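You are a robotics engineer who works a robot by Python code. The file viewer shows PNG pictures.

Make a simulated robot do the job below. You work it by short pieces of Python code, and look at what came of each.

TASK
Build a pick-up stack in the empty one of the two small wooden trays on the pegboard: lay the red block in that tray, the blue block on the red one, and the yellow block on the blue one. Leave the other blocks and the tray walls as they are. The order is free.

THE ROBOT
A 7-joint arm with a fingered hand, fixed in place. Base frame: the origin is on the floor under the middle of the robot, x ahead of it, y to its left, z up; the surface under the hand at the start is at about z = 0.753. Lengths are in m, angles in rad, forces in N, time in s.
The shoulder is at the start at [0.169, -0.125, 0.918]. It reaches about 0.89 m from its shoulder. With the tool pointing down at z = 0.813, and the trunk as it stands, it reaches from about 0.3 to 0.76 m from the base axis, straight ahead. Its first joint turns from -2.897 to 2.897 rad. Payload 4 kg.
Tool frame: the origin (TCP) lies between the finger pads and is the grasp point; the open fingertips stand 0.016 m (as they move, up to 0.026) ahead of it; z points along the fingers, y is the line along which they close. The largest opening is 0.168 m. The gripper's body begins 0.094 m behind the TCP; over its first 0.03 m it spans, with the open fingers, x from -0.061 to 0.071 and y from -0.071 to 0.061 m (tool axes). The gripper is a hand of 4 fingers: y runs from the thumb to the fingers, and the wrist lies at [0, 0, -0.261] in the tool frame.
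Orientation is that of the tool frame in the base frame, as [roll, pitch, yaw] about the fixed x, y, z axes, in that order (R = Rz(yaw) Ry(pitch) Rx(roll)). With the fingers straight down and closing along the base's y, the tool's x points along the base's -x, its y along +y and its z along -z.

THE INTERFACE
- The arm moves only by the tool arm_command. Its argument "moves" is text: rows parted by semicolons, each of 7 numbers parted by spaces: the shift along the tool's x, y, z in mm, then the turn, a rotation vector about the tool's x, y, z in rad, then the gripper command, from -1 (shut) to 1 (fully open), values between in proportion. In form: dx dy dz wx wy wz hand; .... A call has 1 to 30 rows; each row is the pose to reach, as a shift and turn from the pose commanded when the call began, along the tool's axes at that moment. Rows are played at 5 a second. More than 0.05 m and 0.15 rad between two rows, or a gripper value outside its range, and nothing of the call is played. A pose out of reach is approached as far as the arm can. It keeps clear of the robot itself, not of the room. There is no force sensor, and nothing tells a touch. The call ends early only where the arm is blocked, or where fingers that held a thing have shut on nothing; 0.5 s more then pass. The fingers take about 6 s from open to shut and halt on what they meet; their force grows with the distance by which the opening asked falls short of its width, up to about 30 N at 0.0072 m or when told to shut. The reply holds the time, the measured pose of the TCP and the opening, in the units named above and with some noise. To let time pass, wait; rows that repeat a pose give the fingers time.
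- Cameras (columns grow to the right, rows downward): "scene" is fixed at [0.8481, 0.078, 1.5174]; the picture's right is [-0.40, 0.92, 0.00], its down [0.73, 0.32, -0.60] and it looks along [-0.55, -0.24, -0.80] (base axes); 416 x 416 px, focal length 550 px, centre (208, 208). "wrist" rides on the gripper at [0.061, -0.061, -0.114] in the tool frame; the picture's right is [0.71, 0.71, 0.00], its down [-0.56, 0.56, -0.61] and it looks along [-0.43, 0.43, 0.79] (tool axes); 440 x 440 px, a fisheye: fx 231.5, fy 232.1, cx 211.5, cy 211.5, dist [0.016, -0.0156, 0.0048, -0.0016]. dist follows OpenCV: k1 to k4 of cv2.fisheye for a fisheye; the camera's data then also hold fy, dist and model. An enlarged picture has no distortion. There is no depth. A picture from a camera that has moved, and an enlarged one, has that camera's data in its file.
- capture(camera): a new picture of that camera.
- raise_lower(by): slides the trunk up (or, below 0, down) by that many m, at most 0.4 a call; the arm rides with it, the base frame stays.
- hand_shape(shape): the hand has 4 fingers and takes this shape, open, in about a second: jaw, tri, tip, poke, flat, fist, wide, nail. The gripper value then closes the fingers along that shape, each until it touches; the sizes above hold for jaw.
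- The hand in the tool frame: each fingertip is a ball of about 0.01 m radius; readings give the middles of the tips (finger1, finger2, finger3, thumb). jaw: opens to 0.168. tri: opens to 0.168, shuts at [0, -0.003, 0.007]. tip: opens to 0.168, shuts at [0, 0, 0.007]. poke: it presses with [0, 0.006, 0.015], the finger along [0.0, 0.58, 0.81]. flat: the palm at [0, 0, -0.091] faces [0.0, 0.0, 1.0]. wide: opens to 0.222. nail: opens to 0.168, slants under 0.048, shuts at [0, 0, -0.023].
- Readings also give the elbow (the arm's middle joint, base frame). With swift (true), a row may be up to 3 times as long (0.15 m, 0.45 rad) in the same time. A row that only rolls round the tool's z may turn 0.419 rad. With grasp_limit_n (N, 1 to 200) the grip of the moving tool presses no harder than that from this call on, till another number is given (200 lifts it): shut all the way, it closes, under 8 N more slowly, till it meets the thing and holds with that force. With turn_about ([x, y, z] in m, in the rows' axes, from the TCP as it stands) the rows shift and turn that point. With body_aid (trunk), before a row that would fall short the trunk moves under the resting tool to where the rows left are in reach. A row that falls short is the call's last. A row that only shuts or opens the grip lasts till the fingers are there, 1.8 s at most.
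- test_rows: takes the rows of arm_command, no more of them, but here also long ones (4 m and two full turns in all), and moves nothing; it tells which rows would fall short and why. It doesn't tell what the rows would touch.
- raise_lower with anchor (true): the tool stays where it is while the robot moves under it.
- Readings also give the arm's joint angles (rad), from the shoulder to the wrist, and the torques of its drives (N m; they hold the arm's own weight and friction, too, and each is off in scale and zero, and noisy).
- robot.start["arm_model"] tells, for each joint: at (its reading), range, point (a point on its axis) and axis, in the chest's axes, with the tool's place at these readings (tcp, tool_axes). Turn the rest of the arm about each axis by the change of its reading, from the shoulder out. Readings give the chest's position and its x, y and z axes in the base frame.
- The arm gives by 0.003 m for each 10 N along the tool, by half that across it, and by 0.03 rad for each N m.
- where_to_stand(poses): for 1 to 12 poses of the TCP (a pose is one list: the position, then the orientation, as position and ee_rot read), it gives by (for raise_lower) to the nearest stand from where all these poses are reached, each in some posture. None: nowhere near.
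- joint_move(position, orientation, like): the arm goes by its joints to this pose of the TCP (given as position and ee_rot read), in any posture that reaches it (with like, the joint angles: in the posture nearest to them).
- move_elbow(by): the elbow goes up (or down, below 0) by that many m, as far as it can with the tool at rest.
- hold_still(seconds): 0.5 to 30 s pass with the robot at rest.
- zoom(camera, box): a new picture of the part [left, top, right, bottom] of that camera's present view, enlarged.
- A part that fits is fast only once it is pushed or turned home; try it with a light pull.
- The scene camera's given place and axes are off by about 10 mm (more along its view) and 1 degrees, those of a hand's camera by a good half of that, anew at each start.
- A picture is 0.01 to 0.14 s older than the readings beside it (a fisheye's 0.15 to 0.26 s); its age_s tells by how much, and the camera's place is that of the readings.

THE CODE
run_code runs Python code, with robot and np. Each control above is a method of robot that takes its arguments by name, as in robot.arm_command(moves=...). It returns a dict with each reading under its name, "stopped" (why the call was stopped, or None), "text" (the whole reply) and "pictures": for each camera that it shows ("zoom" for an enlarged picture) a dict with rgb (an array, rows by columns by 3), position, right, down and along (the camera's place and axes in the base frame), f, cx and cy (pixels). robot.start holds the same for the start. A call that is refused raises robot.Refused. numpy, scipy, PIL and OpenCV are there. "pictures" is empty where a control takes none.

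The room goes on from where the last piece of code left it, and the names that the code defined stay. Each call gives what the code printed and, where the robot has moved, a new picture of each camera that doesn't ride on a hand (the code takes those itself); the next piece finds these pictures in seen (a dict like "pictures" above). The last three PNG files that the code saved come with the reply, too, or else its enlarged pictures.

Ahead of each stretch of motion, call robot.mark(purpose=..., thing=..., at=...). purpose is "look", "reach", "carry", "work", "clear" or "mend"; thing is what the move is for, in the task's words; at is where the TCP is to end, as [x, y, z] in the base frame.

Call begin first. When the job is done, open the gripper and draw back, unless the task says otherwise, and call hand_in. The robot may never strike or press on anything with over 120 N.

Request:
begin()

```text
The code runs in /workdir/runs/start0.
clock: 0.0
position: [0.4417, -0.1149, 1.082]
ee_rot: [3.141, 0.0, -3.141]
finger_gap: 0.168
shape: jaw
fingertips: [[0.094, 0.0, 0.0075], [0.0008, 0.0933, 0.0071], [-0.0931, 0.0001, 0.0069], [0.0, -0.093, 0.0065]]
joint angles: [0.853, -0.892, -0.155, 1.571, -0.002, 1.726, -1.531]
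joint torques: [0.23, 0.43, -6.55, -6.39, 0.04, 0.08, -0.03]
elbow: [0.1636, -0.1268, 1.2635]
trunk travel left (down, up): [-0.482, 0.108]
chest position: [0.0009, 0.0002, 0.9982]
chest axes: [[1.0, -0.0002, 0.0], [0.0002, 1.0, 0.0], [0.0, 0.0, 1.0]]
at 0 s; pictures: scene
```

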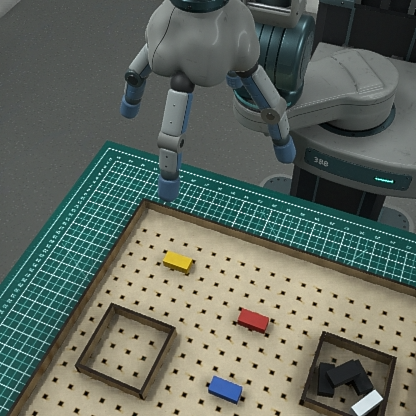

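```python
from PIL import Image
import json
print({k:(v if k not in('pictures',) else None) for k,v in robot.start.items()})
s=robot.capture(camera='scene'); w=robot.capture(camera='wrist')
P=s['pictures']['scene']; W=w['pictures']['wrist']
print({k:v for k,v in P.items() if k!='rgb'})
print({k:v for k,v in W.items() if k!='rgb'})
Image.fromarray(P['rgb']).resize((1248,1248),Image.BICUBIC).save('s.png')
Image.fromarray(W['rgb']).resize((1100,1100),Image.BICUBIC).save('w.png')
```

```text
{'stopped': None, 'text': 'clock: 0.0\nposition: [0.4417, -0.1149, 1.082]\nee_rot: [3.141, 0.0, -3.141]\nfinger_gap: 0.168\nshape: jaw\nfingertips: [[0.094, 0.0, 0.0075], [0.0008, 0.0933, 0.0071], [-0.0931, 0.0001, 0.0069], [0.0, -0.093, 0.0065]]\njoint angles: [0.853, -0.892, -0.155, 1.571, -0.002, 1.726, -1.531]\njoint torques: [0.23, 0.43, -6.55, -6.39, 0.04, 0.08, -0.03]\nelbow: [0.1636, -0.1268, 1.2635]\ntrunk travel left (down, up): [-0.482, 0.108]\nchest position: [0.0009, 0.0002, 0.9982]\nchest axes: [[1.0, -0.0002, 0.0], [0.0002, 1.0, 0.0], [0.0, 0.0, 1.0]]', 'clock': 0.0, 'position': [0.4417, -0.1149, 1.082], 'ee_rot': [3.141, 0.0, -3.141], 'finger_gap': 0.168, 'shape': 'jaw', 'fingertips': [[0.094, 0.0, 0.0075], [0.0008, 0.0933, 0.0071], [-0.0931, 0.0001, 0.0069], [0.0, -0.093, 0.0065]], 'joint angles': [0.853, -0.892, -0.155, 1.571, -0.002, 1.726, -1.531], 'joint torques': [0.23, 0.43, -6.55, -6.39, 0.04, 0.08, -0.03], 'elbow': [0.1636, -0.1268, 1.2635], 'trunk travel left (down, up)': [-0.482, 0.108], 'chest position': [0.0009, 0.0002, 0.9982], 'chest axes': [[1.0, -0.0002, 0.0], [0.0002, 1.0, 0.0], [0.0, 0.0, 1.0]], 'pictures': None, 'arm_model': {'at': [0.85312, -0.89239, -0.15499, 1.57045, -0.00122, 1.72613, -1.53013], 'range': [[-2.86234, 2.86234], [-2.35619, 2.35619],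 [-1.46608, 2.05949], [0.03491, 2.56563], [-1.46608, 1.46608], [-2.00713, 2.00713], [-3.00197, 3.00197]], 'point': [[0.06, 0.0, -0.1597], [0.1692, -0.125, -0.0797], [0.1692, -0.125, 0.0001], [0.1642, -0.1252, 0.2647], [0.3674, -0.1173, 0.333], [0.4413, -0.1143, 0.3446], [0.4414, -0.1143, 0.2746]], 'axis': [[0.0, 0.0, -1.0], [0.0, 0.0, -1.0], [-0.0392, 0.9992, 0.0], [-0.0392, 0.9992, 0.0], [0.1546, 0.0061, -0.988], [-0.0405, 0.9992, -0.0002], [0.0001, -0.0002, -1.0]], 'slides': [False, False, False, False, False, False, False], 'tcp': [0.4414, -0.1143, 0.0838], 'tool_axes': [[-1.0, 0.0002, -0.0001], [0.0002, 1.0, -0.0002], [0.0001, -0.0002, -1.0]]}}
{'position': array([0.8481, 0.078 , 1.5174]), 'right': array([-0.3978,  0.9175,  0.    ]), 'down': array([ 0.7333,  0.318 , -0.601 ]), 'along': array([-0.5514, -0.2391, -0.7993]), 'f': 550.2, 'cx': 208.0, 'cy': 208.0, 'age_s': 0.101}
{'position': array([ 0.3811, -0.1743,  1.1953]), 'right': array([-7.066e-01,  7.076e-01,  5.000e-04]), 'down': array([0.559 , 0.5578, 0.6136]), 'along': array([ 0.4339,  0.4338, -0.7897]), 'f': 231.5, 'cx': 211.5, 'cy': 211.5, 'fy': 232.1, 'dist': array([ 0.016 , -0.0156,  0.0048, -0.0016]), 'model': 'fisheye', 'age_s': 0.229}
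at 0 s; pictures: s.png, w.png
```

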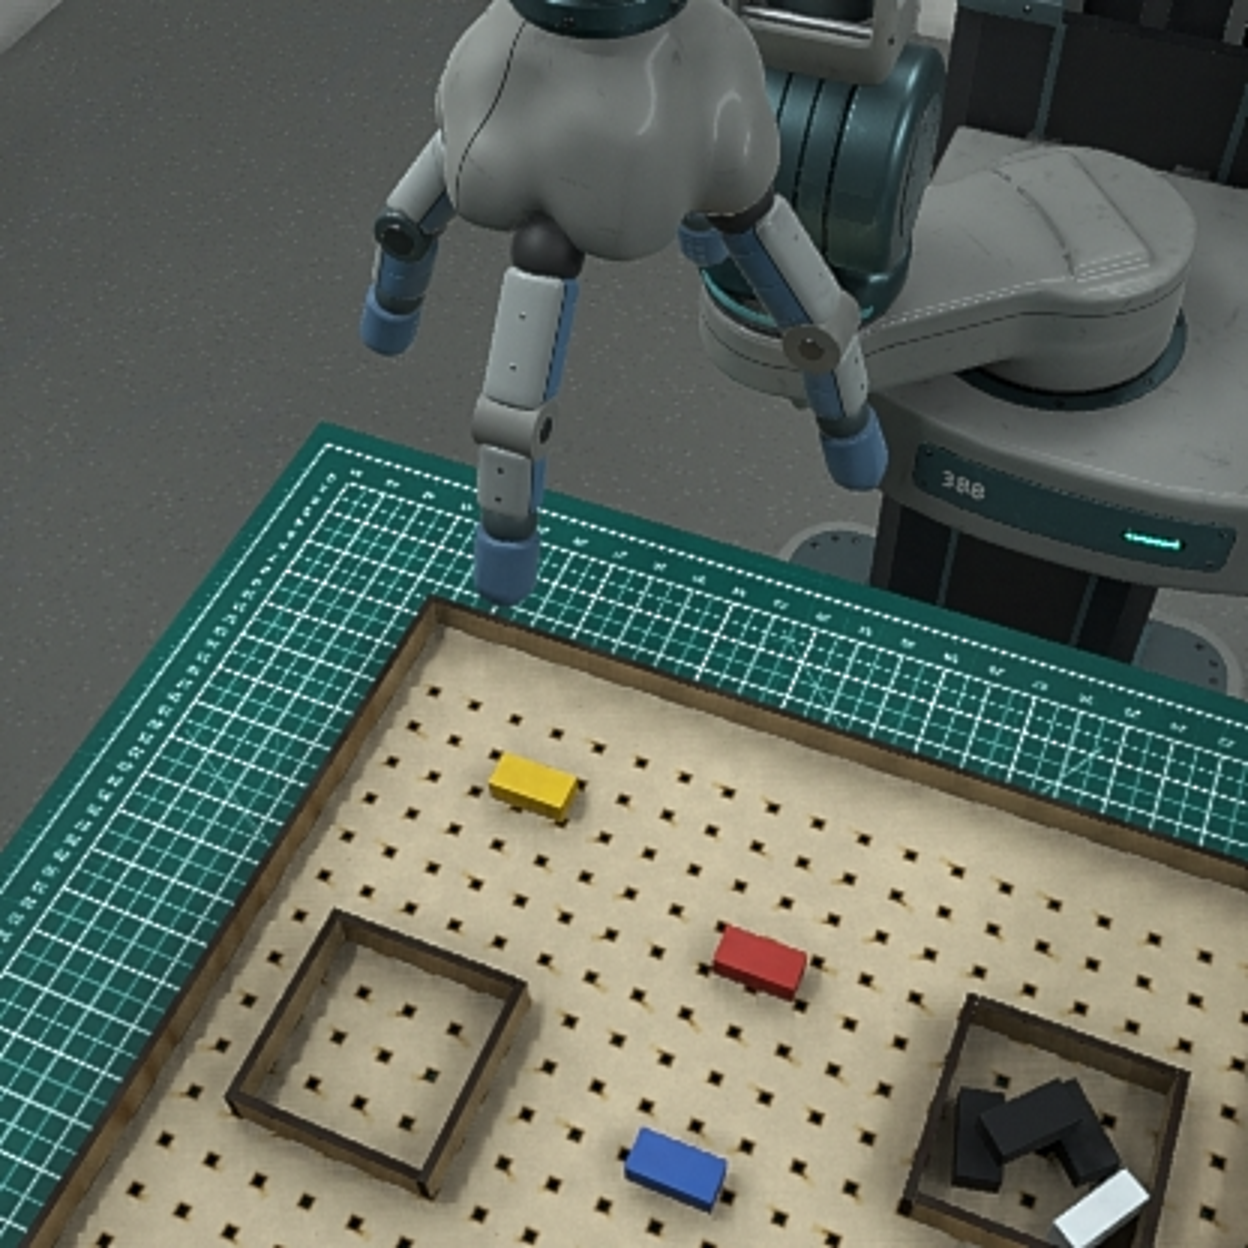

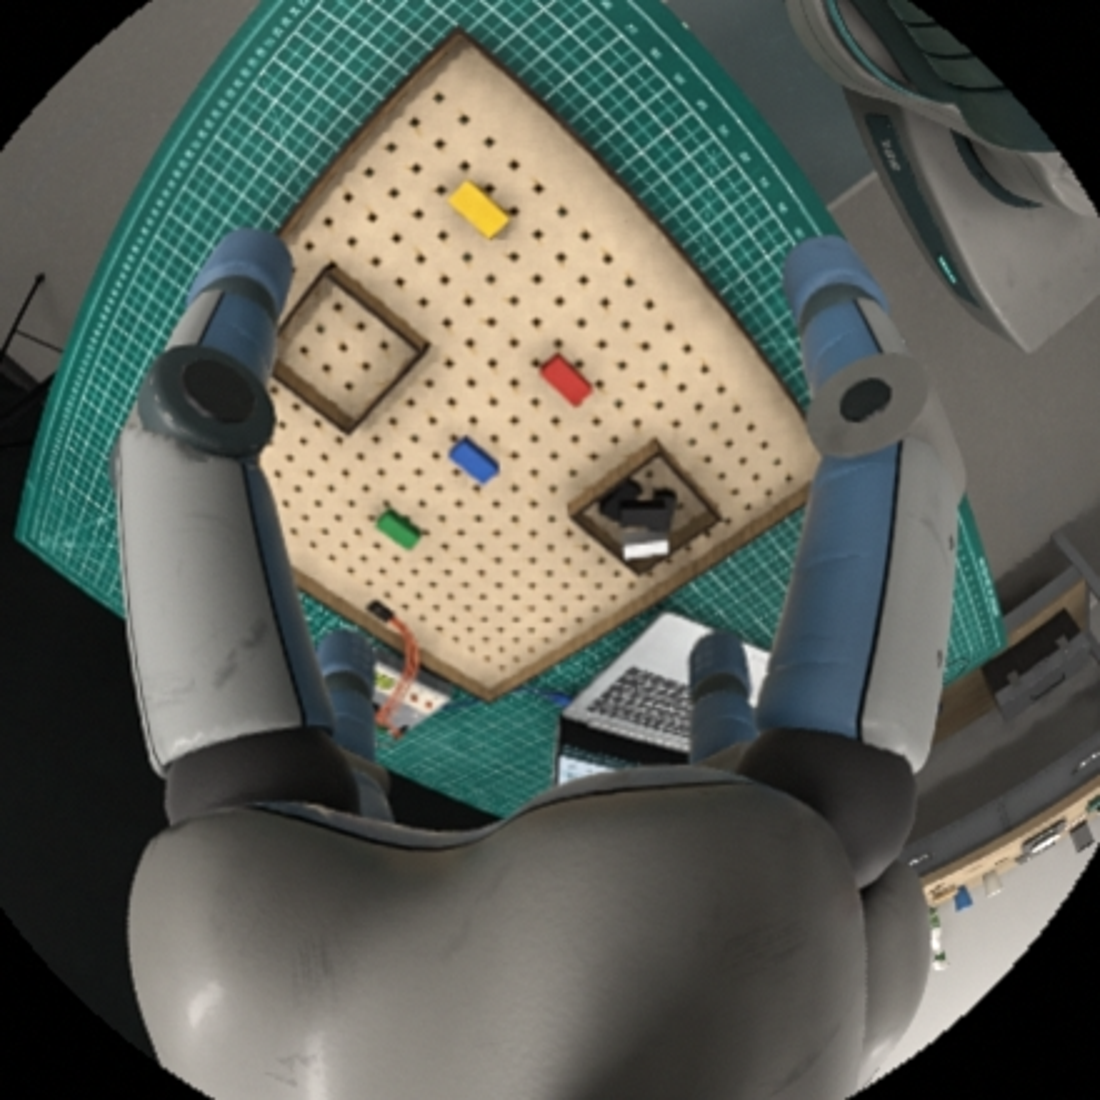

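```python
Z={}
def zoom(cam,box,name):
    r=robot.zoom(camera=cam,box=box); p=r['pictures']['zoom']; Z[name]=p
    print(name,p['rgb'].shape,{k:v for k,v in p.items() if k!='rgb'})
    return p
def tile(names,fn,sc=1):
    im=np.concatenate([Z[n]['rgb'] for n in names],1)
    Image.fromarray(im).resize((int(im.shape[1]*sc),int(im.shape[0]*sc)),Image.BICUBIC).save(fn)
zoom('scene',[143,227,213,297],'sy');zoom('scene',[218,285,288,355],'sr');zoom('scene',[190,346,260,416],'sb')
tile(['sy','sr','sb'],'a.png')
zoom('scene',[66,291,186,411],'st');tile(['st'],'b.png',2)
zoom('wrist',[155,47,229,121],'wy');zoom('wrist',[190,115,264,189],'wr');zoom('wrist',[153,147,227,221],'wb')
tile(['wy','wr','wb'],'c.png')
```

```text
sy (416, 416, 3) {'position': array([0.8481, 0.078 , 1.5174]), 'right': array([-0.3978,  0.9175,  0.    ]), 'down': array([ 0.7333,  0.318 , -0.601 ]), 'along': array([-0.5514, -0.2391, -0.7993]), 'f': 3269.6, 'cx': 386.3, 'cy': -112.9, 'age_s': 0.101}
sr (416, 416, 3) {'position': array([0.8481, 0.078 , 1.5174]), 'right': array([-0.3978,  0.9175,  0.    ]), 'down': array([ 0.7333,  0.318 , -0.601 ]), 'along': array([-0.5514, -0.2391, -0.7993]), 'f': 3269.6, 'cx': -59.4, 'cy': -457.6, 'age_s': 0.101}
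sb (416, 416, 3) {'position': array([0.8481, 0.078 , 1.5174]), 'right': array([-0.3978,  0.9175,  0.    ]), 'down': array([ 0.7333,  0.318 , -0.601 ]), 'along': array([-0.5514, -0.2391, -0.7993]), 'f': 3269.6, 'cx': 107.0, 'cy': -820.1, 'age_s': 0.101}
st (416, 416, 3) {'position': array([0.8481, 0.078 , 1.5174]), 'right': array([-0.3978,  0.9175,  0.    ]), 'down': array([ 0.7333,  0.318 , -0.601 ]), 'along': array([-0.5514, -0.2391, -0.7993]), 'f': 1907.3, 'cx': 492.3, 'cy': -287.7, 'age_s': 0.101}
wy (440, 440, 3) {'position': array([ 0.3811, -0.1743,  1.1953]), 'right': array([-7.066e-01,  7.076e-01,  5.000e-04]), 'down': array([0.559 , 0.5578, 0.6136]), 'along': array([ 0.4339,  0.4338, -0.7897]), 'f': 950.4, 'cx': 319.6, 'cy': 830.4, 'age_s': 0.229}
wr (440, 440, 3) {'position': array([ 0.3811, -0.1743,  1.1953]), 'right': array([-7.066e-01,  7.076e-01,  5.000e-04]), 'down': array([0.559 , 0.5578, 0.6136]), 'along': array([ 0.4339,  0.4338, -0.7897]), 'f': 1252.6, 'cx': 128.5, 'cy': 561.5, 'age_s': 0.229}
wb (440, 440, 3) {'position': array([ 0.3811, -0.1743,  1.1953]), 'right': array([-7.066e-01,  7.076e-01,  5.000e-04]), 'down': array([0.559 , 0.5578, 0.6136]), 'along': array([ 0.4339,  0.4338, -0.7897]), 'f': 1319.7, 'cx': 349.2, 'cy': 384.2, 'age_s': 0.229}
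at 0 s; pictures: a.png, b.png, c.png
```

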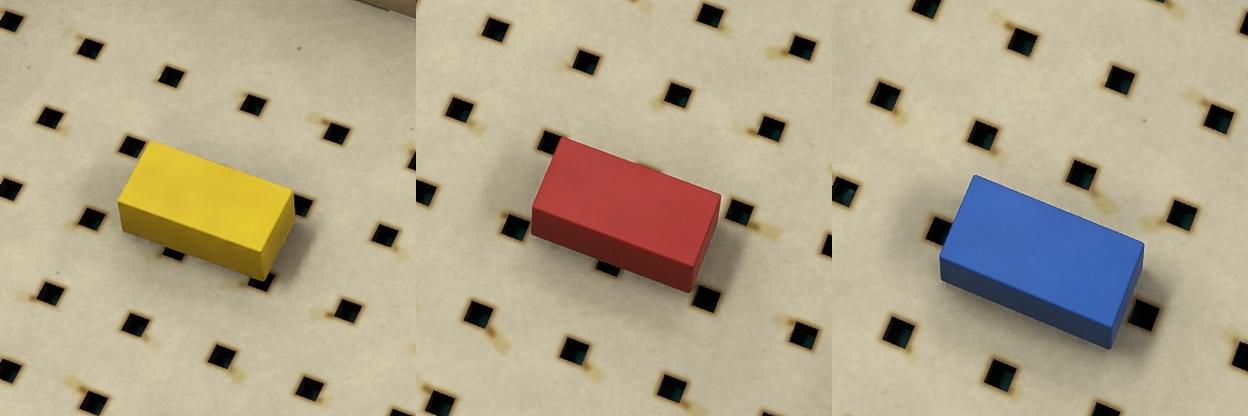

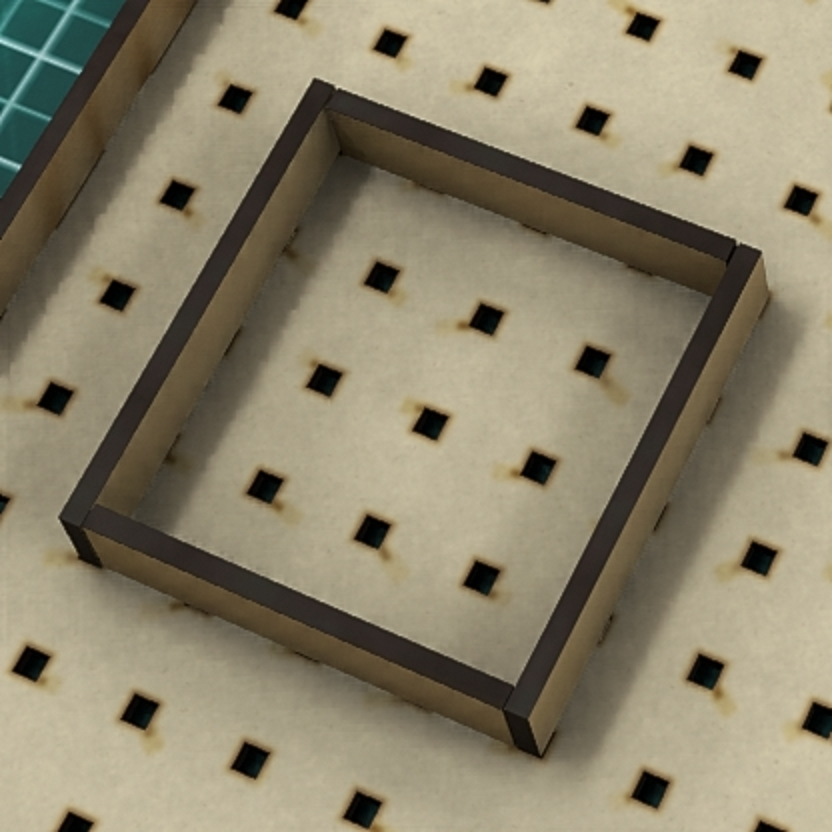

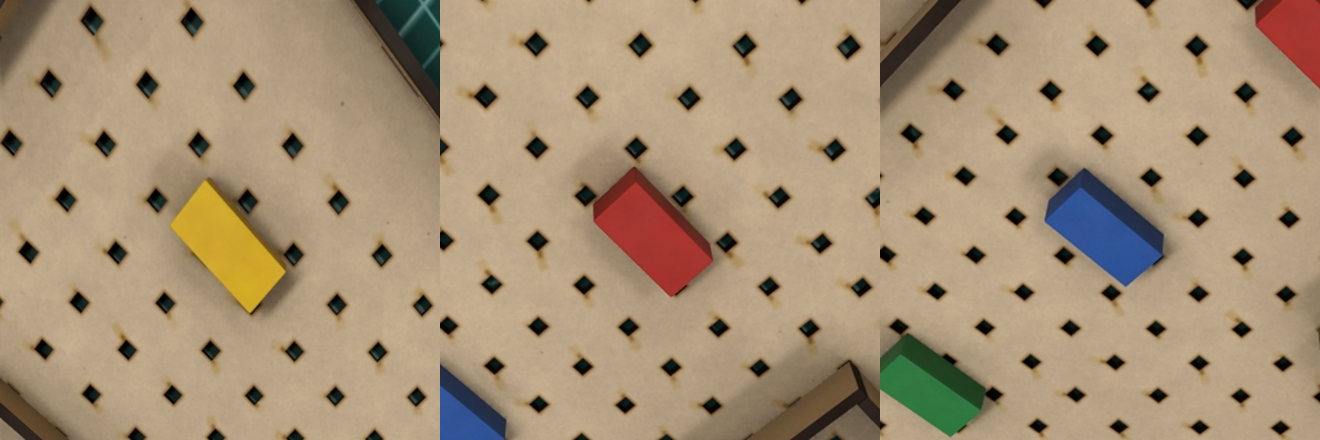

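```python
import cv2
from scipy.spatial.transform import Rotation as Rot
from scipy.optimize import least_squares
def ray(p,u,v):
    if p.get('model')=='fisheye':
        K=np.array([[p['f'],0,p['cx']],[0,p['fy'],p['cy']],[0,0,1]])
        x,y=cv2.fisheye.undistortPoints(np.array([[[u,v]]],float),K,np.array(p['dist'],float))[0,0]
    else: x,y=(u-p['cx'])/p['f'],(v-p['cy'])/p['f']
    d=x*np.array(p['right'])+y*np.array(p['down'])+np.array(p['along'])
    return np.array(p['position']),d/np.linalg.norm(d)
def onz(p,u,v,z):
    o,d=ray(p,u,v); return o+d*(z-o[2])/d[2]
def tri(*rs):
    A=np.zeros((3,3));b=np.zeros(3)
    for o,d in rs:
        M=np.eye(3)-np.outer(d,d);A+=M;b+=M@o
    x=np.linalg.solve(A,b)
    return x,[np.linalg.norm(np.cross(x-o,d)) for o,d in rs]
np.set_printoptions(precision=4,suppress=True,linewidth=160)
# top corners order: (-x,-y),(-x,+y),(+x,+y),(+x,-y)
C={'sy':[(150,141),(293,190),(263,252),(118,203)],
'sr':[(561-416,137),(721-416,195),(694-416,265),(532-416,206)],
'sb':[(974-832,175),(1144-832,243),(1113-832,324),(940-832,255)],
'wy':[(207,179),(286,272),(250,314),(170,225)],
'wr':[(635-440,180),(713-440,259),(672-440,297),(594-440,220)],
'wb':[(1083-880,185),(1163-880,254),(1126-880,287),(1045-880,220)]}
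for c in 'yrb':
    print(c)
    for a,b in zip(C['s'+c],C['w'+c]):
        x,e=tri(ray(Z['s'+c],*a),ray(Z['w'+c],*b)); print(x,np.array(e),onz(Z['s'+c],*a,.771),onz(Z['w'+c],*b,.771))
for uv in [(316,78),(762,251),(527,718),(60,518)]:
    print(onz(Z['st'],uv[0]/2,uv[1]/2,.773))
for uv in [(381,277),(486,319),(592,362),(324,380),(430,424),(538,468),(266,486),(372,532),(482,577)]:
    print(onz(Z['st'],uv[0]/2,uv[1]/2,.753))
zoom('wrist',[95,95,185,185],'wt');tile(['wt'],'b.png',2)
```

```text
y
[ 0.4282 -0.1813  0.7509] [0.0054 0.0054] [ 0.4372 -0.1697  0.771 ] [ 0.4282 -0.1856  0.771 ]
[ 0.4286 -0.138   0.7528] [0.0058 0.0058] [ 0.4359 -0.1279  0.771 ] [ 0.4292 -0.1444  0.771 ]
[ 0.4499 -0.1377  0.7532] [0.0062 0.0062] [ 0.4565 -0.1272  0.771 ] [ 0.4498 -0.1445  0.771 ]
[ 0.4498 -0.1812  0.7508] [0.006 0.006] [ 0.4582 -0.169   0.771 ] [ 0.449  -0.1861  0.771 ]
r
[ 0.4799 -0.0319  0.7538] [0.0069 0.0069] [ 0.4843 -0.0238  0.771 ] [ 0.4794 -0.0433  0.771 ]
[0.4797 0.0113 0.7542] [0.0073 0.0073] [0.4832 0.0184 0.771 ] [ 0.4795 -0.0021  0.771 ]
[0.5008 0.0115 0.7553] [0.0073 0.0073] [0.5035 0.0186 0.771 ] [ 0.4999 -0.0014  0.771 ]
[ 0.5009 -0.0316  0.7542] [0.007 0.007] [ 0.5047 -0.0235  0.771 ] [ 0.4995 -0.043   0.771 ]
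b
[ 0.5926 -0.0316  0.7522] [0.0073 0.0073] [ 0.5954 -0.0227  0.771 ] [ 0.5868 -0.0439  0.771 ]
[0.5928 0.0112 0.7534] [0.0079 0.0079] [0.5945 0.0193 0.771 ] [ 0.5878 -0.003   0.771 ]
[0.6137 0.0112 0.7548] [0.0083 0.0083] [0.6145 0.0196 0.771 ] [ 0.6088 -0.0028  0.771 ]
[ 0.6139 -0.0318  0.7533] [0.0078 0.0078] [ 0.6157 -0.0225  0.771 ] [ 0.6079 -0.0442  0.771 ]
[ 0.5543 -0.207   0.773 ]
[ 0.5523 -0.1012  0.773 ]
[ 0.6588 -0.1011  0.773 ]
[ 0.6605 -0.2057  0.773 ]
[ 0.5823 -0.1785  0.753 ]
[ 0.5819 -0.1533  0.753 ]
[ 0.5815 -0.1281  0.753 ]
[ 0.6076 -0.1782  0.753 ]
[ 0.6073 -0.153   0.753 ]
[ 0.6068 -0.1279  0.753 ]
[ 0.6326 -0.1778  0.753 ]
[ 0.6325 -0.1529  0.753 ]
[ 0.6319 -0.1277  0.753 ]
wt (440, 440, 3) {'position': array([ 0.3811, -0.1743,  1.1953]), 'right': array([-0.7066,  0.7076,  0.0005]), 'down': array([0.559 , 0.5578, 0.6136]), 'along': array([ 0.4339,  0.4338, -0.7897]), 'f': 898.4, 'cx': 543.7, 'cy': 542.9, 'age_s': 0.229}
at 0 s; pictures: b.png
```

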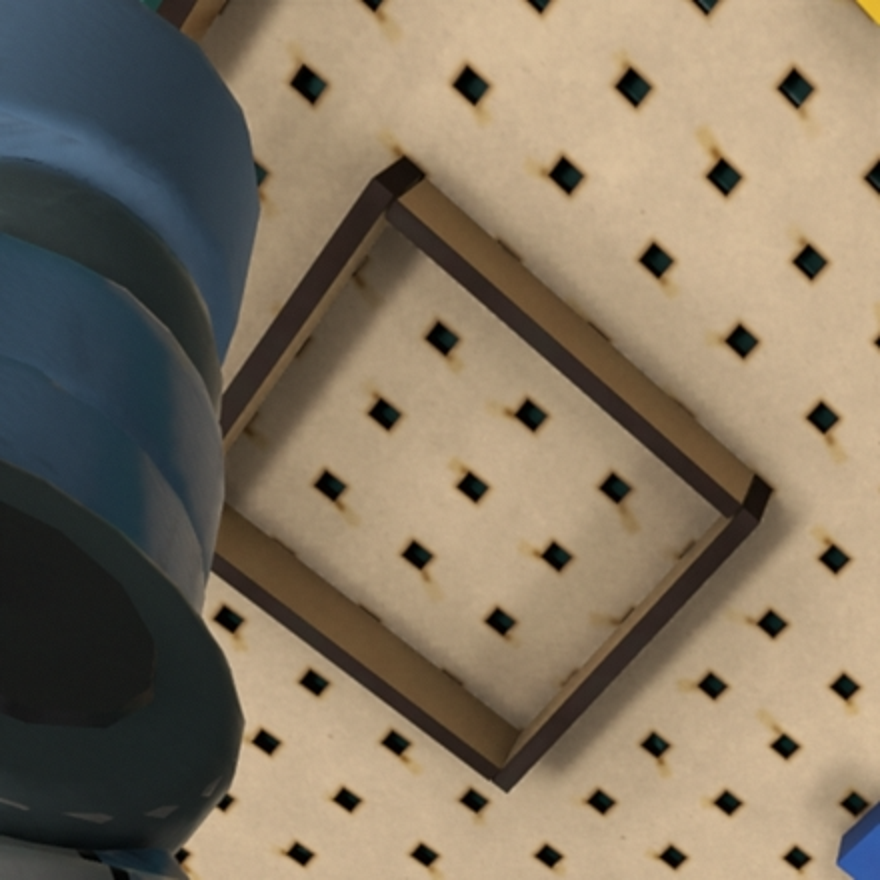

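```python
from scipy import ndimage as ndi
def holes(p,z=.753):
    im=p['rgb'].astype(float); g=im.mean(2)
    bg=ndi.median_filter(g[::4,::4],size=15); bg=cv2.resize(bg,g.shape[::-1])
    m=(g<0.42*bg)
    lab,n=ndi.label(m); out=[]
    for i,sl in enumerate(ndi.find_objects(lab)):
        if sl[0].start<4 or sl[1].start<4 or sl[0].stop>g.shape[0]-4 or sl[1].stop>g.shape[1]-4: continue
        mm=lab==i+1; a=mm.sum()
        if a<15 or a>5000: continue
        vs,us=np.nonzero(mm); u,v=us.mean()+.5,vs.mean()+.5
        x0=onz(p,u,v,z); J=np.array([onz(p,u+1,v,z)-x0,onz(p,u,v+1,z)-x0])[:,:2]
        ar=a*abs(np.linalg.det(J))*1e6
        pts=np.c_[us-us.mean(),vs-vs.mean()]@J; ev=np.sqrt(np.linalg.eigvalsh(np.cov(pts.T)))
        k=max(3,int(np.sqrt(a)*.45))
        ring=ndi.binary_dilation(mm,iterations=k+2)&~ndi.binary_dilation(mm,iterations=k)
        c=im[ring]; ok=(c[:,0]>100)&(c[:,0]>=c[:,1]-3)&(c[:,1]>c[:,2])&(c[:,2]>.35*c[:,0])&(c[:,1]>.7*c[:,0])
        if ok.mean()>.97 and ev[1]/ev[0]<1.2 and 15<ar<45: out.append((u,v,ar))
    return np.array(out).reshape(-1,3)
def camR(p): 
    M=np.c_[p['right'],p['down'],p['along']]; U,S,Vt=np.linalg.svd(M); return U@Vt
def gather(cam,boxes):
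    pts=[]
    for b in boxes:
        p=robot.zoom(camera=cam,box=b)['pictures']['zoom']; h=holes(p)
        for u,v,a in h: pts.append(((u-p['cx'])/p['f'],(v-p['cy'])/p['f'],a))
    return dict(cam=cam,o=np.array(p['position']),R=camR(p),pts=np.array(pts))
S0=gather('scene',[[x,y,x+110,y+110] for x in(10,110,210,305) for y in (210,305)])
W0=gather('wrist',[[x,y,x+90,y+90] for x in(105,180,240) for y in (25,105,185)])
for V in(S0,W0):
    print(len(V['pts']),np.percentile(V['pts'][:,2],[5,50,95]))
def plane(V,xy,z=.753,o=None,R=None):
    o=V['o'] if o is None else o; R=V['R'] if R is None else R
    d=np.c_[xy[:,:2],np.ones(len(xy))]@R.T
    return o+d*((z-o[2])/d[:,2])[:,None]
def index(V,c0,pitch=.0252):
    X=plane(V,V['pts'])[:,:2]; G=(X-c0)/pitch
    ij=np.round(G); sel=np.linalg.norm(G,axis=1)<3.3
    for rad in(5,7,10,14,30):
        H,_=cv2.findHomography(X[sel],ij[sel],0)
        G=cv2.perspectiveTransform(X[None],H)[0]; ij=np.round(G)
        sel=(np.linalg.norm(G,axis=1)<rad)&(np.linalg.norm(G-ij,axis=1)<.15)
    print('resid',np.abs(G-ij)[sel].std(0),sel.sum(),len(sel))
    V['ij']=ij[sel];V['xy']=V['pts'][sel,:2]
index(S0,np.array([.6073,-.153]))
c=onz(Z['wt'],472/2,486/2,.753);print(c)
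index(W0,c[:2])
for V in(S0,W0):
    ob=np.c_[V['ij']*.025,np.zeros(len(V['ij']))]
    ok,rv,tv=cv2.solvePnP(ob,V['xy'].copy(),np.eye(3),None)
    Rm=cv2.Rodrigues(rv)[0]; print(V['cam'],'cam in board',(-Rm.T@tv).ravel(),'rot err deg',np.degrees(Rot.from_matrix(Rm.T@V['R'].T).as_rotvec()),V['o'])
Image.fromarray(P['rgb']).save('s.png')
```

```text
141 [33.0454 33.9987 34.9243]
305 [30.2285 32.0847 33.4034]
resid [0.0005 0.0005] 141 141
[ 0.5987 -0.172   0.753 ]
resid [0.0013 0.0027] 305 305
scene cam in board [0.2441 0.2446 0.7472] rot err deg [-1.4388  0.3209 -0.5197] [0.8481 0.078  1.5174]
wrist cam in board [-0.2218 -0.006   0.442 ] rot err deg [ 0.2045 -0.443   0.491 ] [ 0.3811 -0.1743  1.1953]
at 0 s; pictures: s.png
```

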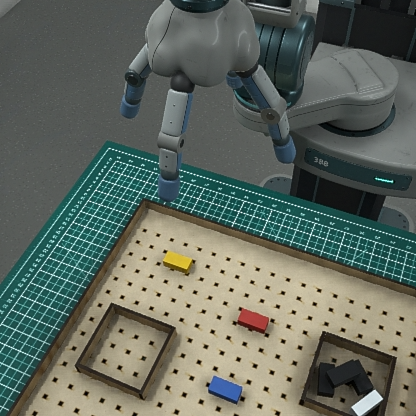

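```python
def pnp(V,pitch=.025):
    ob=np.c_[V['ij']*pitch,np.zeros(len(V['ij']))]
    ok,rv,tv=cv2.solvePnP(ob,V['xy'].copy(),np.eye(3),None)
    Rm=cv2.Rodrigues(rv)[0]; V['ob']=(-Rm.T@tv).ravel();V['Rb']=Rm.T
pnp(S0);pnp(W0)
O=np.array([.603,-.168,.753])
def fix(p,V):
    q=dict(p);q['position']=V['ob']+O;q['right'],q['down'],q['along']=V['Rb'].T;return q
B={}
for c in 'yrb':
    xs=[]
    for a,b in zip(C['s'+c],C['w'+c]):
        x,e=tri(ray(fix(Z['s'+c],S0),*a),ray(fix(Z['w'+c],W0),*b)); print(x,np.array(e));xs.append(x)
    xs=np.array(xs);B[c]=xs.mean(0)
    L=(xs[1]+xs[2]-xs[0]-xs[3])/2;Wd=(xs[2]+xs[3]-xs[0]-xs[1])/2
    print(c,B[c],'L',np.linalg.norm(L),'W',np.linalg.norm(Wd),'yaw',np.degrees(np.arctan2(-L[0],L[1])))
for a,b in [((316,78),(373,179)),((762,251),(758,521)),((527,718),(507,794))]:
    print(tri(ray(fix(Z['st'],S0),a[0]/2,a[1]/2),ray(fix(Z['wt'],W0),b[0]/2,b[1]/2)))
zoom('scene',[100,60,310,210],'sf');tile(['sf'],'a.png',2.5)
```

```text
[ 0.4324 -0.1839  0.7674] [0.0004 0.0004]
[ 0.4327 -0.142   0.7683] [0.0001 0.0001]
[ 0.4534 -0.1417  0.7685] [0.0002 0.0002]
[ 0.4532 -0.1838  0.767 ] [0. 0.]
y [ 0.4429 -0.1629  0.7678] L 0.04197446006801044 W 0.02075116301093154 yaw -0.3523364891777816
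[ 0.4826 -0.0392  0.7675] [0.0001 0.0001]
[0.4824 0.0026 0.7674] [0.0001 0.0001]
[0.5029 0.0028 0.7686] [0. 0.]
[ 0.503 -0.039  0.768] [0. 0.]
r [ 0.4927 -0.0182  0.7679] L 0.04179725735905172 W 0.02044508665015557 yaw 0.165997317698376
[ 0.5922 -0.0388  0.7668] [0.0004 0.0004]
[0.5924 0.0027 0.7675] [0.0001 0.0001]
[0.6128 0.0027 0.769 ] [0.0002 0.0002]
[ 0.6128 -0.0389  0.768 ] [0. 0.]
b [ 0.6026 -0.0181  0.7678] L 0.04153967562270994 W 0.0205419022331653 yaw -0.11710246231628861
(array([ 0.5507, -0.2204,  0.7747]), [np.float64(0.00016613745584872697), np.float64(0.00016613745584878852)])
(array([ 0.5505, -0.1155,  0.7742]), [np.float64(0.00024631767599396227), np.float64(0.0002463176759938958)])
(array([ 0.6555, -0.1158,  0.7748]), [np.float64(8.121982631725973e-05), np.float64(8.121982631721348e-05)])
sf (416, 416, 3) {'position': array([0.8481, 0.078 , 1.5174]), 'right': array([-0.3978,  0.9175,  0.    ]), 'down': array([ 0.7333,  0.318 , -0.601 ]), 'along': array([-0.5514, -0.2391, -0.7993]), 'f': 1089.9, 'cx': 213.9, 'cy': 352.6, 'age_s': 0.101}
at 0 s; pictures: a.png
```

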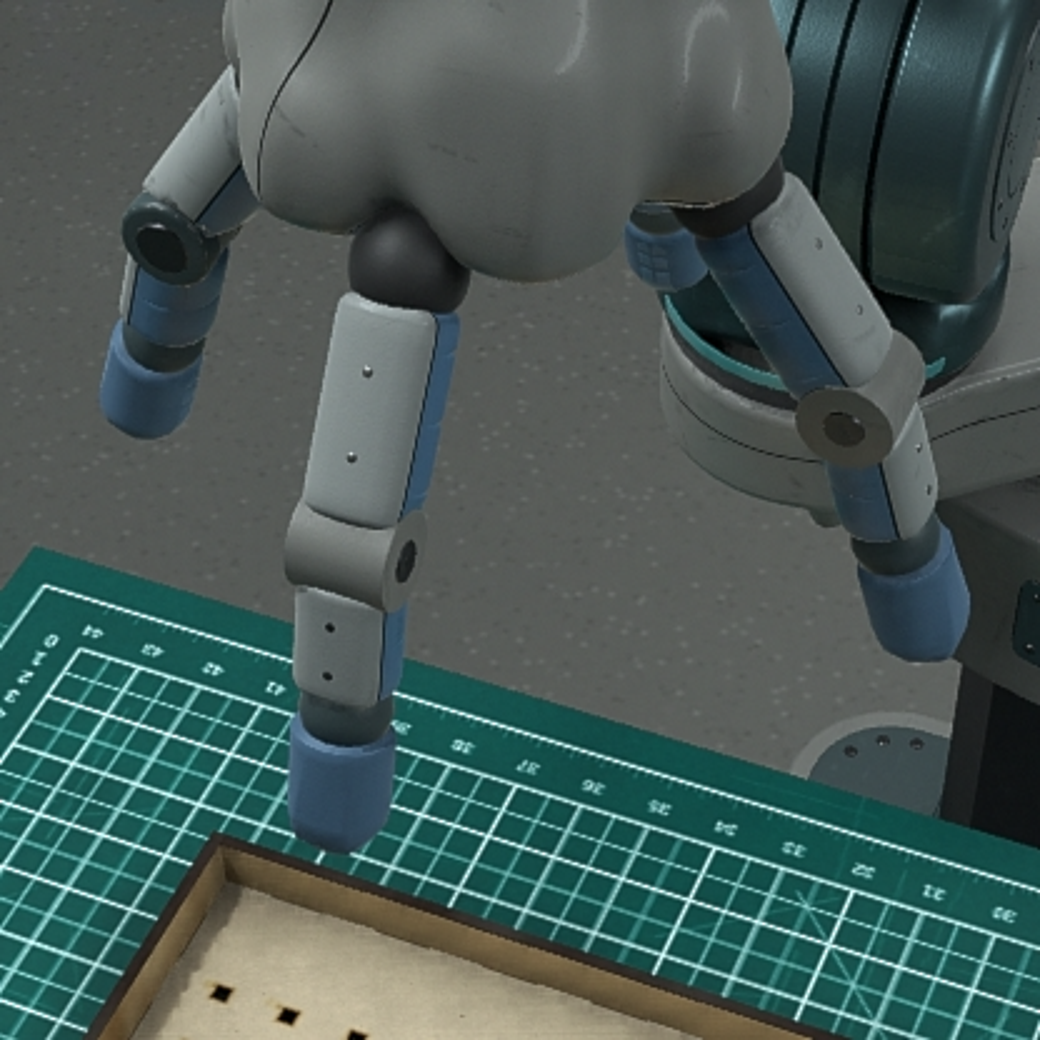

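```python
from PIL import ImageDraw
def proj(p,X):
    d=np.array(X)-p['position'];x,y,z=d@p['right'],d@p['down'],d@p['along']
    if p.get('model')=='fisheye':
        r=np.hypot(x,y);th=np.arctan2(r,z);k=p['dist'];td=th*(1+k[0]*th**2+k[1]*th**4+k[2]*th**6+k[3]*th**8)
        return np.array([p['f']*td*x/r+p['cx'],p['fy']*td*y/r+p['cy'],np.linalg.norm(d)])
    return np.array([p['f']*x/z+p['cx'],p['f']*y/z+p['cy'],z])
def RT(r): return Rot.from_euler('xyz',r['ee_rot']).as_matrix()
def tips(r): return np.array(r['position'])+np.array(r['fingertips'])@RT(r).T
def overlay(p,pts,fn,sc=2.5,rad=.01):
    im=Image.fromarray(p['rgb']);im=im.resize((int(im.width*sc),int(im.height*sc)),Image.BICUBIC);d=ImageDraw.Draw(im)
    for X in pts:
        u,v,z=proj(p,X);r=rad*p['f']/z*sc;u*=sc;v*=sc
        d.ellipse([u-r,v-r,u+r,v+r],outline='red');d.ellipse([u-2,v-2,u+2,v+2],fill='red')
    im.save(fn)
overlay(fix(Z['sf'],S0),tips(robot.start),'a.png')
overlay(fix(W,W0),tips(robot.start),'b.png')
for yaw in(np.pi/2,-np.pi/2,np.pi):
    print(yaw,robot.where_to_stand(poses=[[x,y,z,np.pi,0,yaw] for x,y in[(.4927,-.018),(.6026,-.018),(.443,-.163),(.603,-.168)] for z in(.77,.87)])['text'])
for a in(1.5708,-1.5708):
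    print(robot.test_rows(moves=f"-51 97 200 0 0 {a} 0; -51 97 310 0 0 {a} 0; -161 -53 250 0 0 {a} 0; -161 -53 310 0 0 {a} 0; -161 97 310 0 0 {a} 0; 0 -48 310 0 0 {a} 0")['text'])
```

```text
1.5707963267948966 by: 0.0
-1.5707963267948966 by: 0.0
3.141592653589793 by: 0.0
every row is in reach
fingertips at the last pose, as now bent (base frame): [[0.441, -0.069, 0.765], [0.534, -0.162, 0.765], [0.441, -0.255, 0.765], [0.348, -0.162, 0.765]]
would fall short: row 3, 6 (row 3: joint 7 at its end (1 is at the shoulder); short by 0.082 m and 0.0 rad; another posture of the arm reaches the last pose; with body_aid the robot looks for a place from which the rows are in reach)
fingertips at the last pose, as now bent (base frame): [[0.441, -0.255, 0.765], [0.348, -0.162, 0.765], [0.441, -0.069, 0.765], [0.534, -0.162, 0.765]]
at 0 s; pictures: scene, a.png, b.png
```

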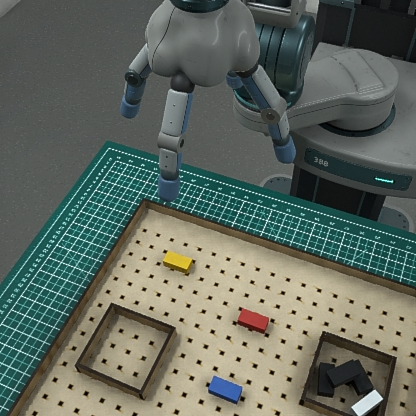

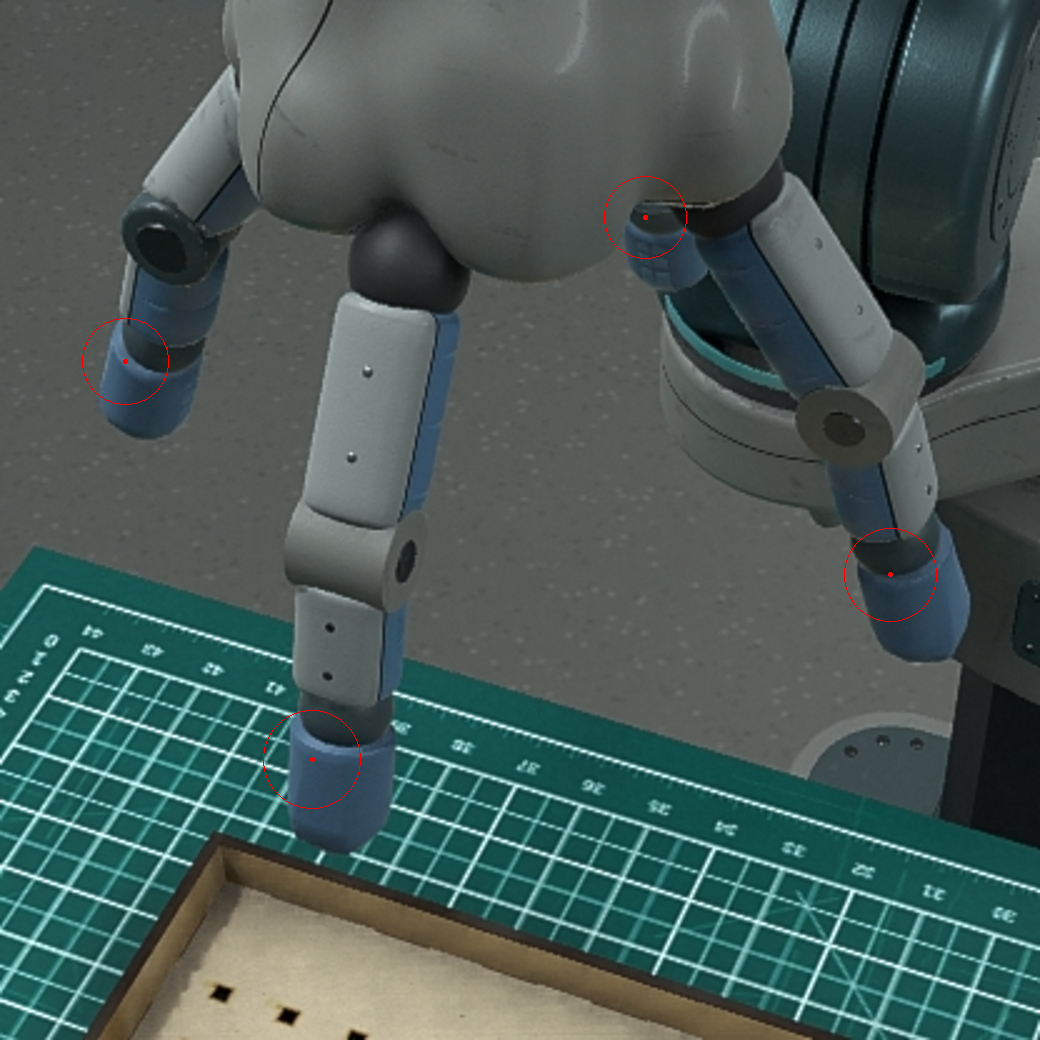

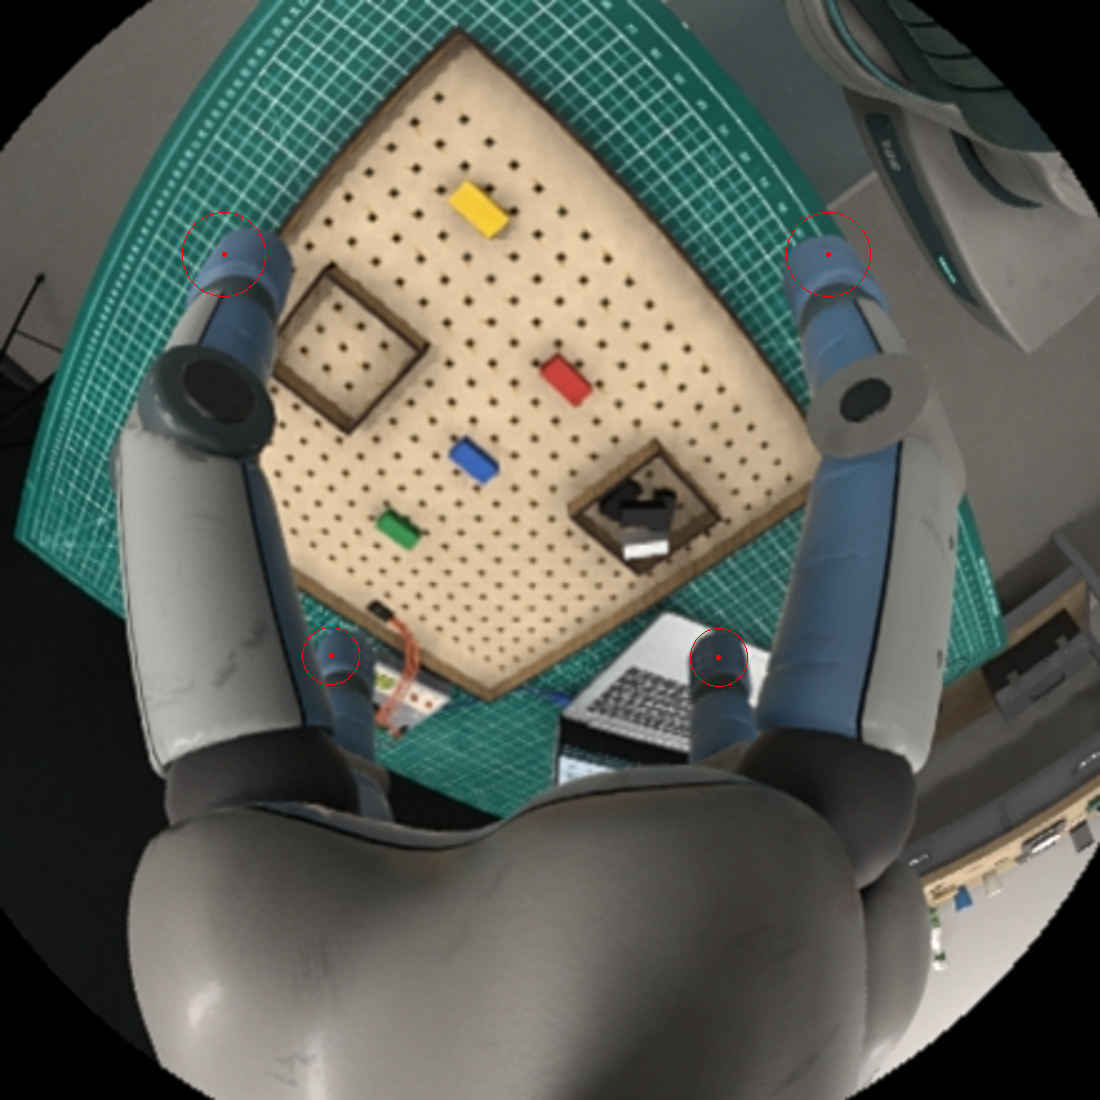

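```python
def ortho(p,z,x0=.3,x1=.85,y0=-.35,y1=.25,res=.0005):
    xs=np.arange(x0,x1,res);ys=np.arange(y0,y1,res)
    X,Y=np.meshgrid(xs,ys,indexing='ij');d=np.stack([X,Y,np.full_like(X,z)],-1)-p['position']
    x,y,zz=d@p['right'],d@p['down'],d@p['along']
    if p.get('model')=='fisheye':
        r=np.hypot(x,y);th=np.arctan2(r,zz);k=p['dist'];td=th*(1+k[0]*th**2+k[1]*th**4+k[2]*th**6+k[3]*th**8)
        u=p['f']*td*x/r+p['cx'];v=p['fy']*td*y/r+p['cy']
    else: u=p['f']*x/zz+p['cx'];v=p['f']*y/zz+p['cy']
    im=Image.fromarray(cv2.remap(p['rgb'],(u-.5).astype('f'),(v-.5).astype('f'),cv2.INTER_CUBIC));dr=ImageDraw.Draw(im)
    for a in np.arange(x0,x1,.05): dr.line([0,(a-x0)/res,im.width,(a-x0)/res],fill=(255,0,255));dr.text((2,(a-x0)/res),f'x{a:.2f}',fill='white')
    for a in np.arange(y0,y1,.05): dr.line([(a-y0)/res,0,(a-y0)/res,im.height],fill=(255,0,255));dr.text(((a-y0)/res+2,12),f'y{a:.2f}',fill='white')
    return im
ortho(fix(W,W0),.753).save('a.png')
zoom('scene',[296,306,406,416],'so');zoom('wrist',[220,165,295,240],'wo')
im=Image.new('RGB',(1712,880));im.paste(Image.fromarray(Z['so']['rgb']).resize((832,832),Image.BICUBIC),(0,0));im.paste(Image.fromarray(Z['wo']['rgb']).resize((880,880),Image.BICUBIC),(832,0));im.save('b.png')
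zoom('scene',[110,180,180,250],'sc');zoom('wrist',[150,0,220,70],'wc')
im=Image.new('RGB',(856,440));im.paste(Image.fromarray(Z['sc']['rgb']),(0,0));im.paste(Image.fromarray(Z['wc']['rgb']),(416,0));im.save('c.png')
```

```text
so (416, 416, 3) {'position': array([0.8481, 0.078 , 1.5174]), 'right': array([-0.3978,  0.9175,  0.    ]), 'down': array([ 0.7333,  0.318 , -0.601 ]), 'along': array([-0.5514, -0.2391, -0.7993]), 'f': 2080.7, 'cx': -332.8, 'cy': -370.6, 'age_s': 0.101}
wo (440, 440, 3) {'position': array([ 0.3811, -0.1743,  1.1953]), 'right': array([-0.7066,  0.7076,  0.0005]), 'down': array([0.559 , 0.5578, 0.6136]), 'along': array([ 0.4339,  0.4338, -0.7897]), 'f': 1274.9, 'cx': -47.2, 'cy': 272.8, 'age_s': 0.229}
sc (416, 416, 3) {'position': array([0.8481, 0.078 , 1.5174]), 'right': array([-0.3978,  0.9175,  0.    ]), 'down': array([ 0.7333,  0.318 , -0.601 ]), 'along': array([-0.5514, -0.2391, -0.7993]), 'f': 3269.6, 'cx': 582.4, 'cy': 166.4, 'age_s': 0.101}
wc (440, 440, 3) {'position': array([ 0.3811, -0.1743,  1.1953]), 'right': array([-0.7066,  0.7076,  0.0005]), 'down': array([0.559 , 0.5578, 0.6136]), 'along': array([ 0.4339,  0.4338, -0.7897]), 'f': 694.1, 'cx': 336.5, 'cy': 922.4, 'age_s': 0.229}
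at 0 s; pictures: a.png, b.png, c.png
```

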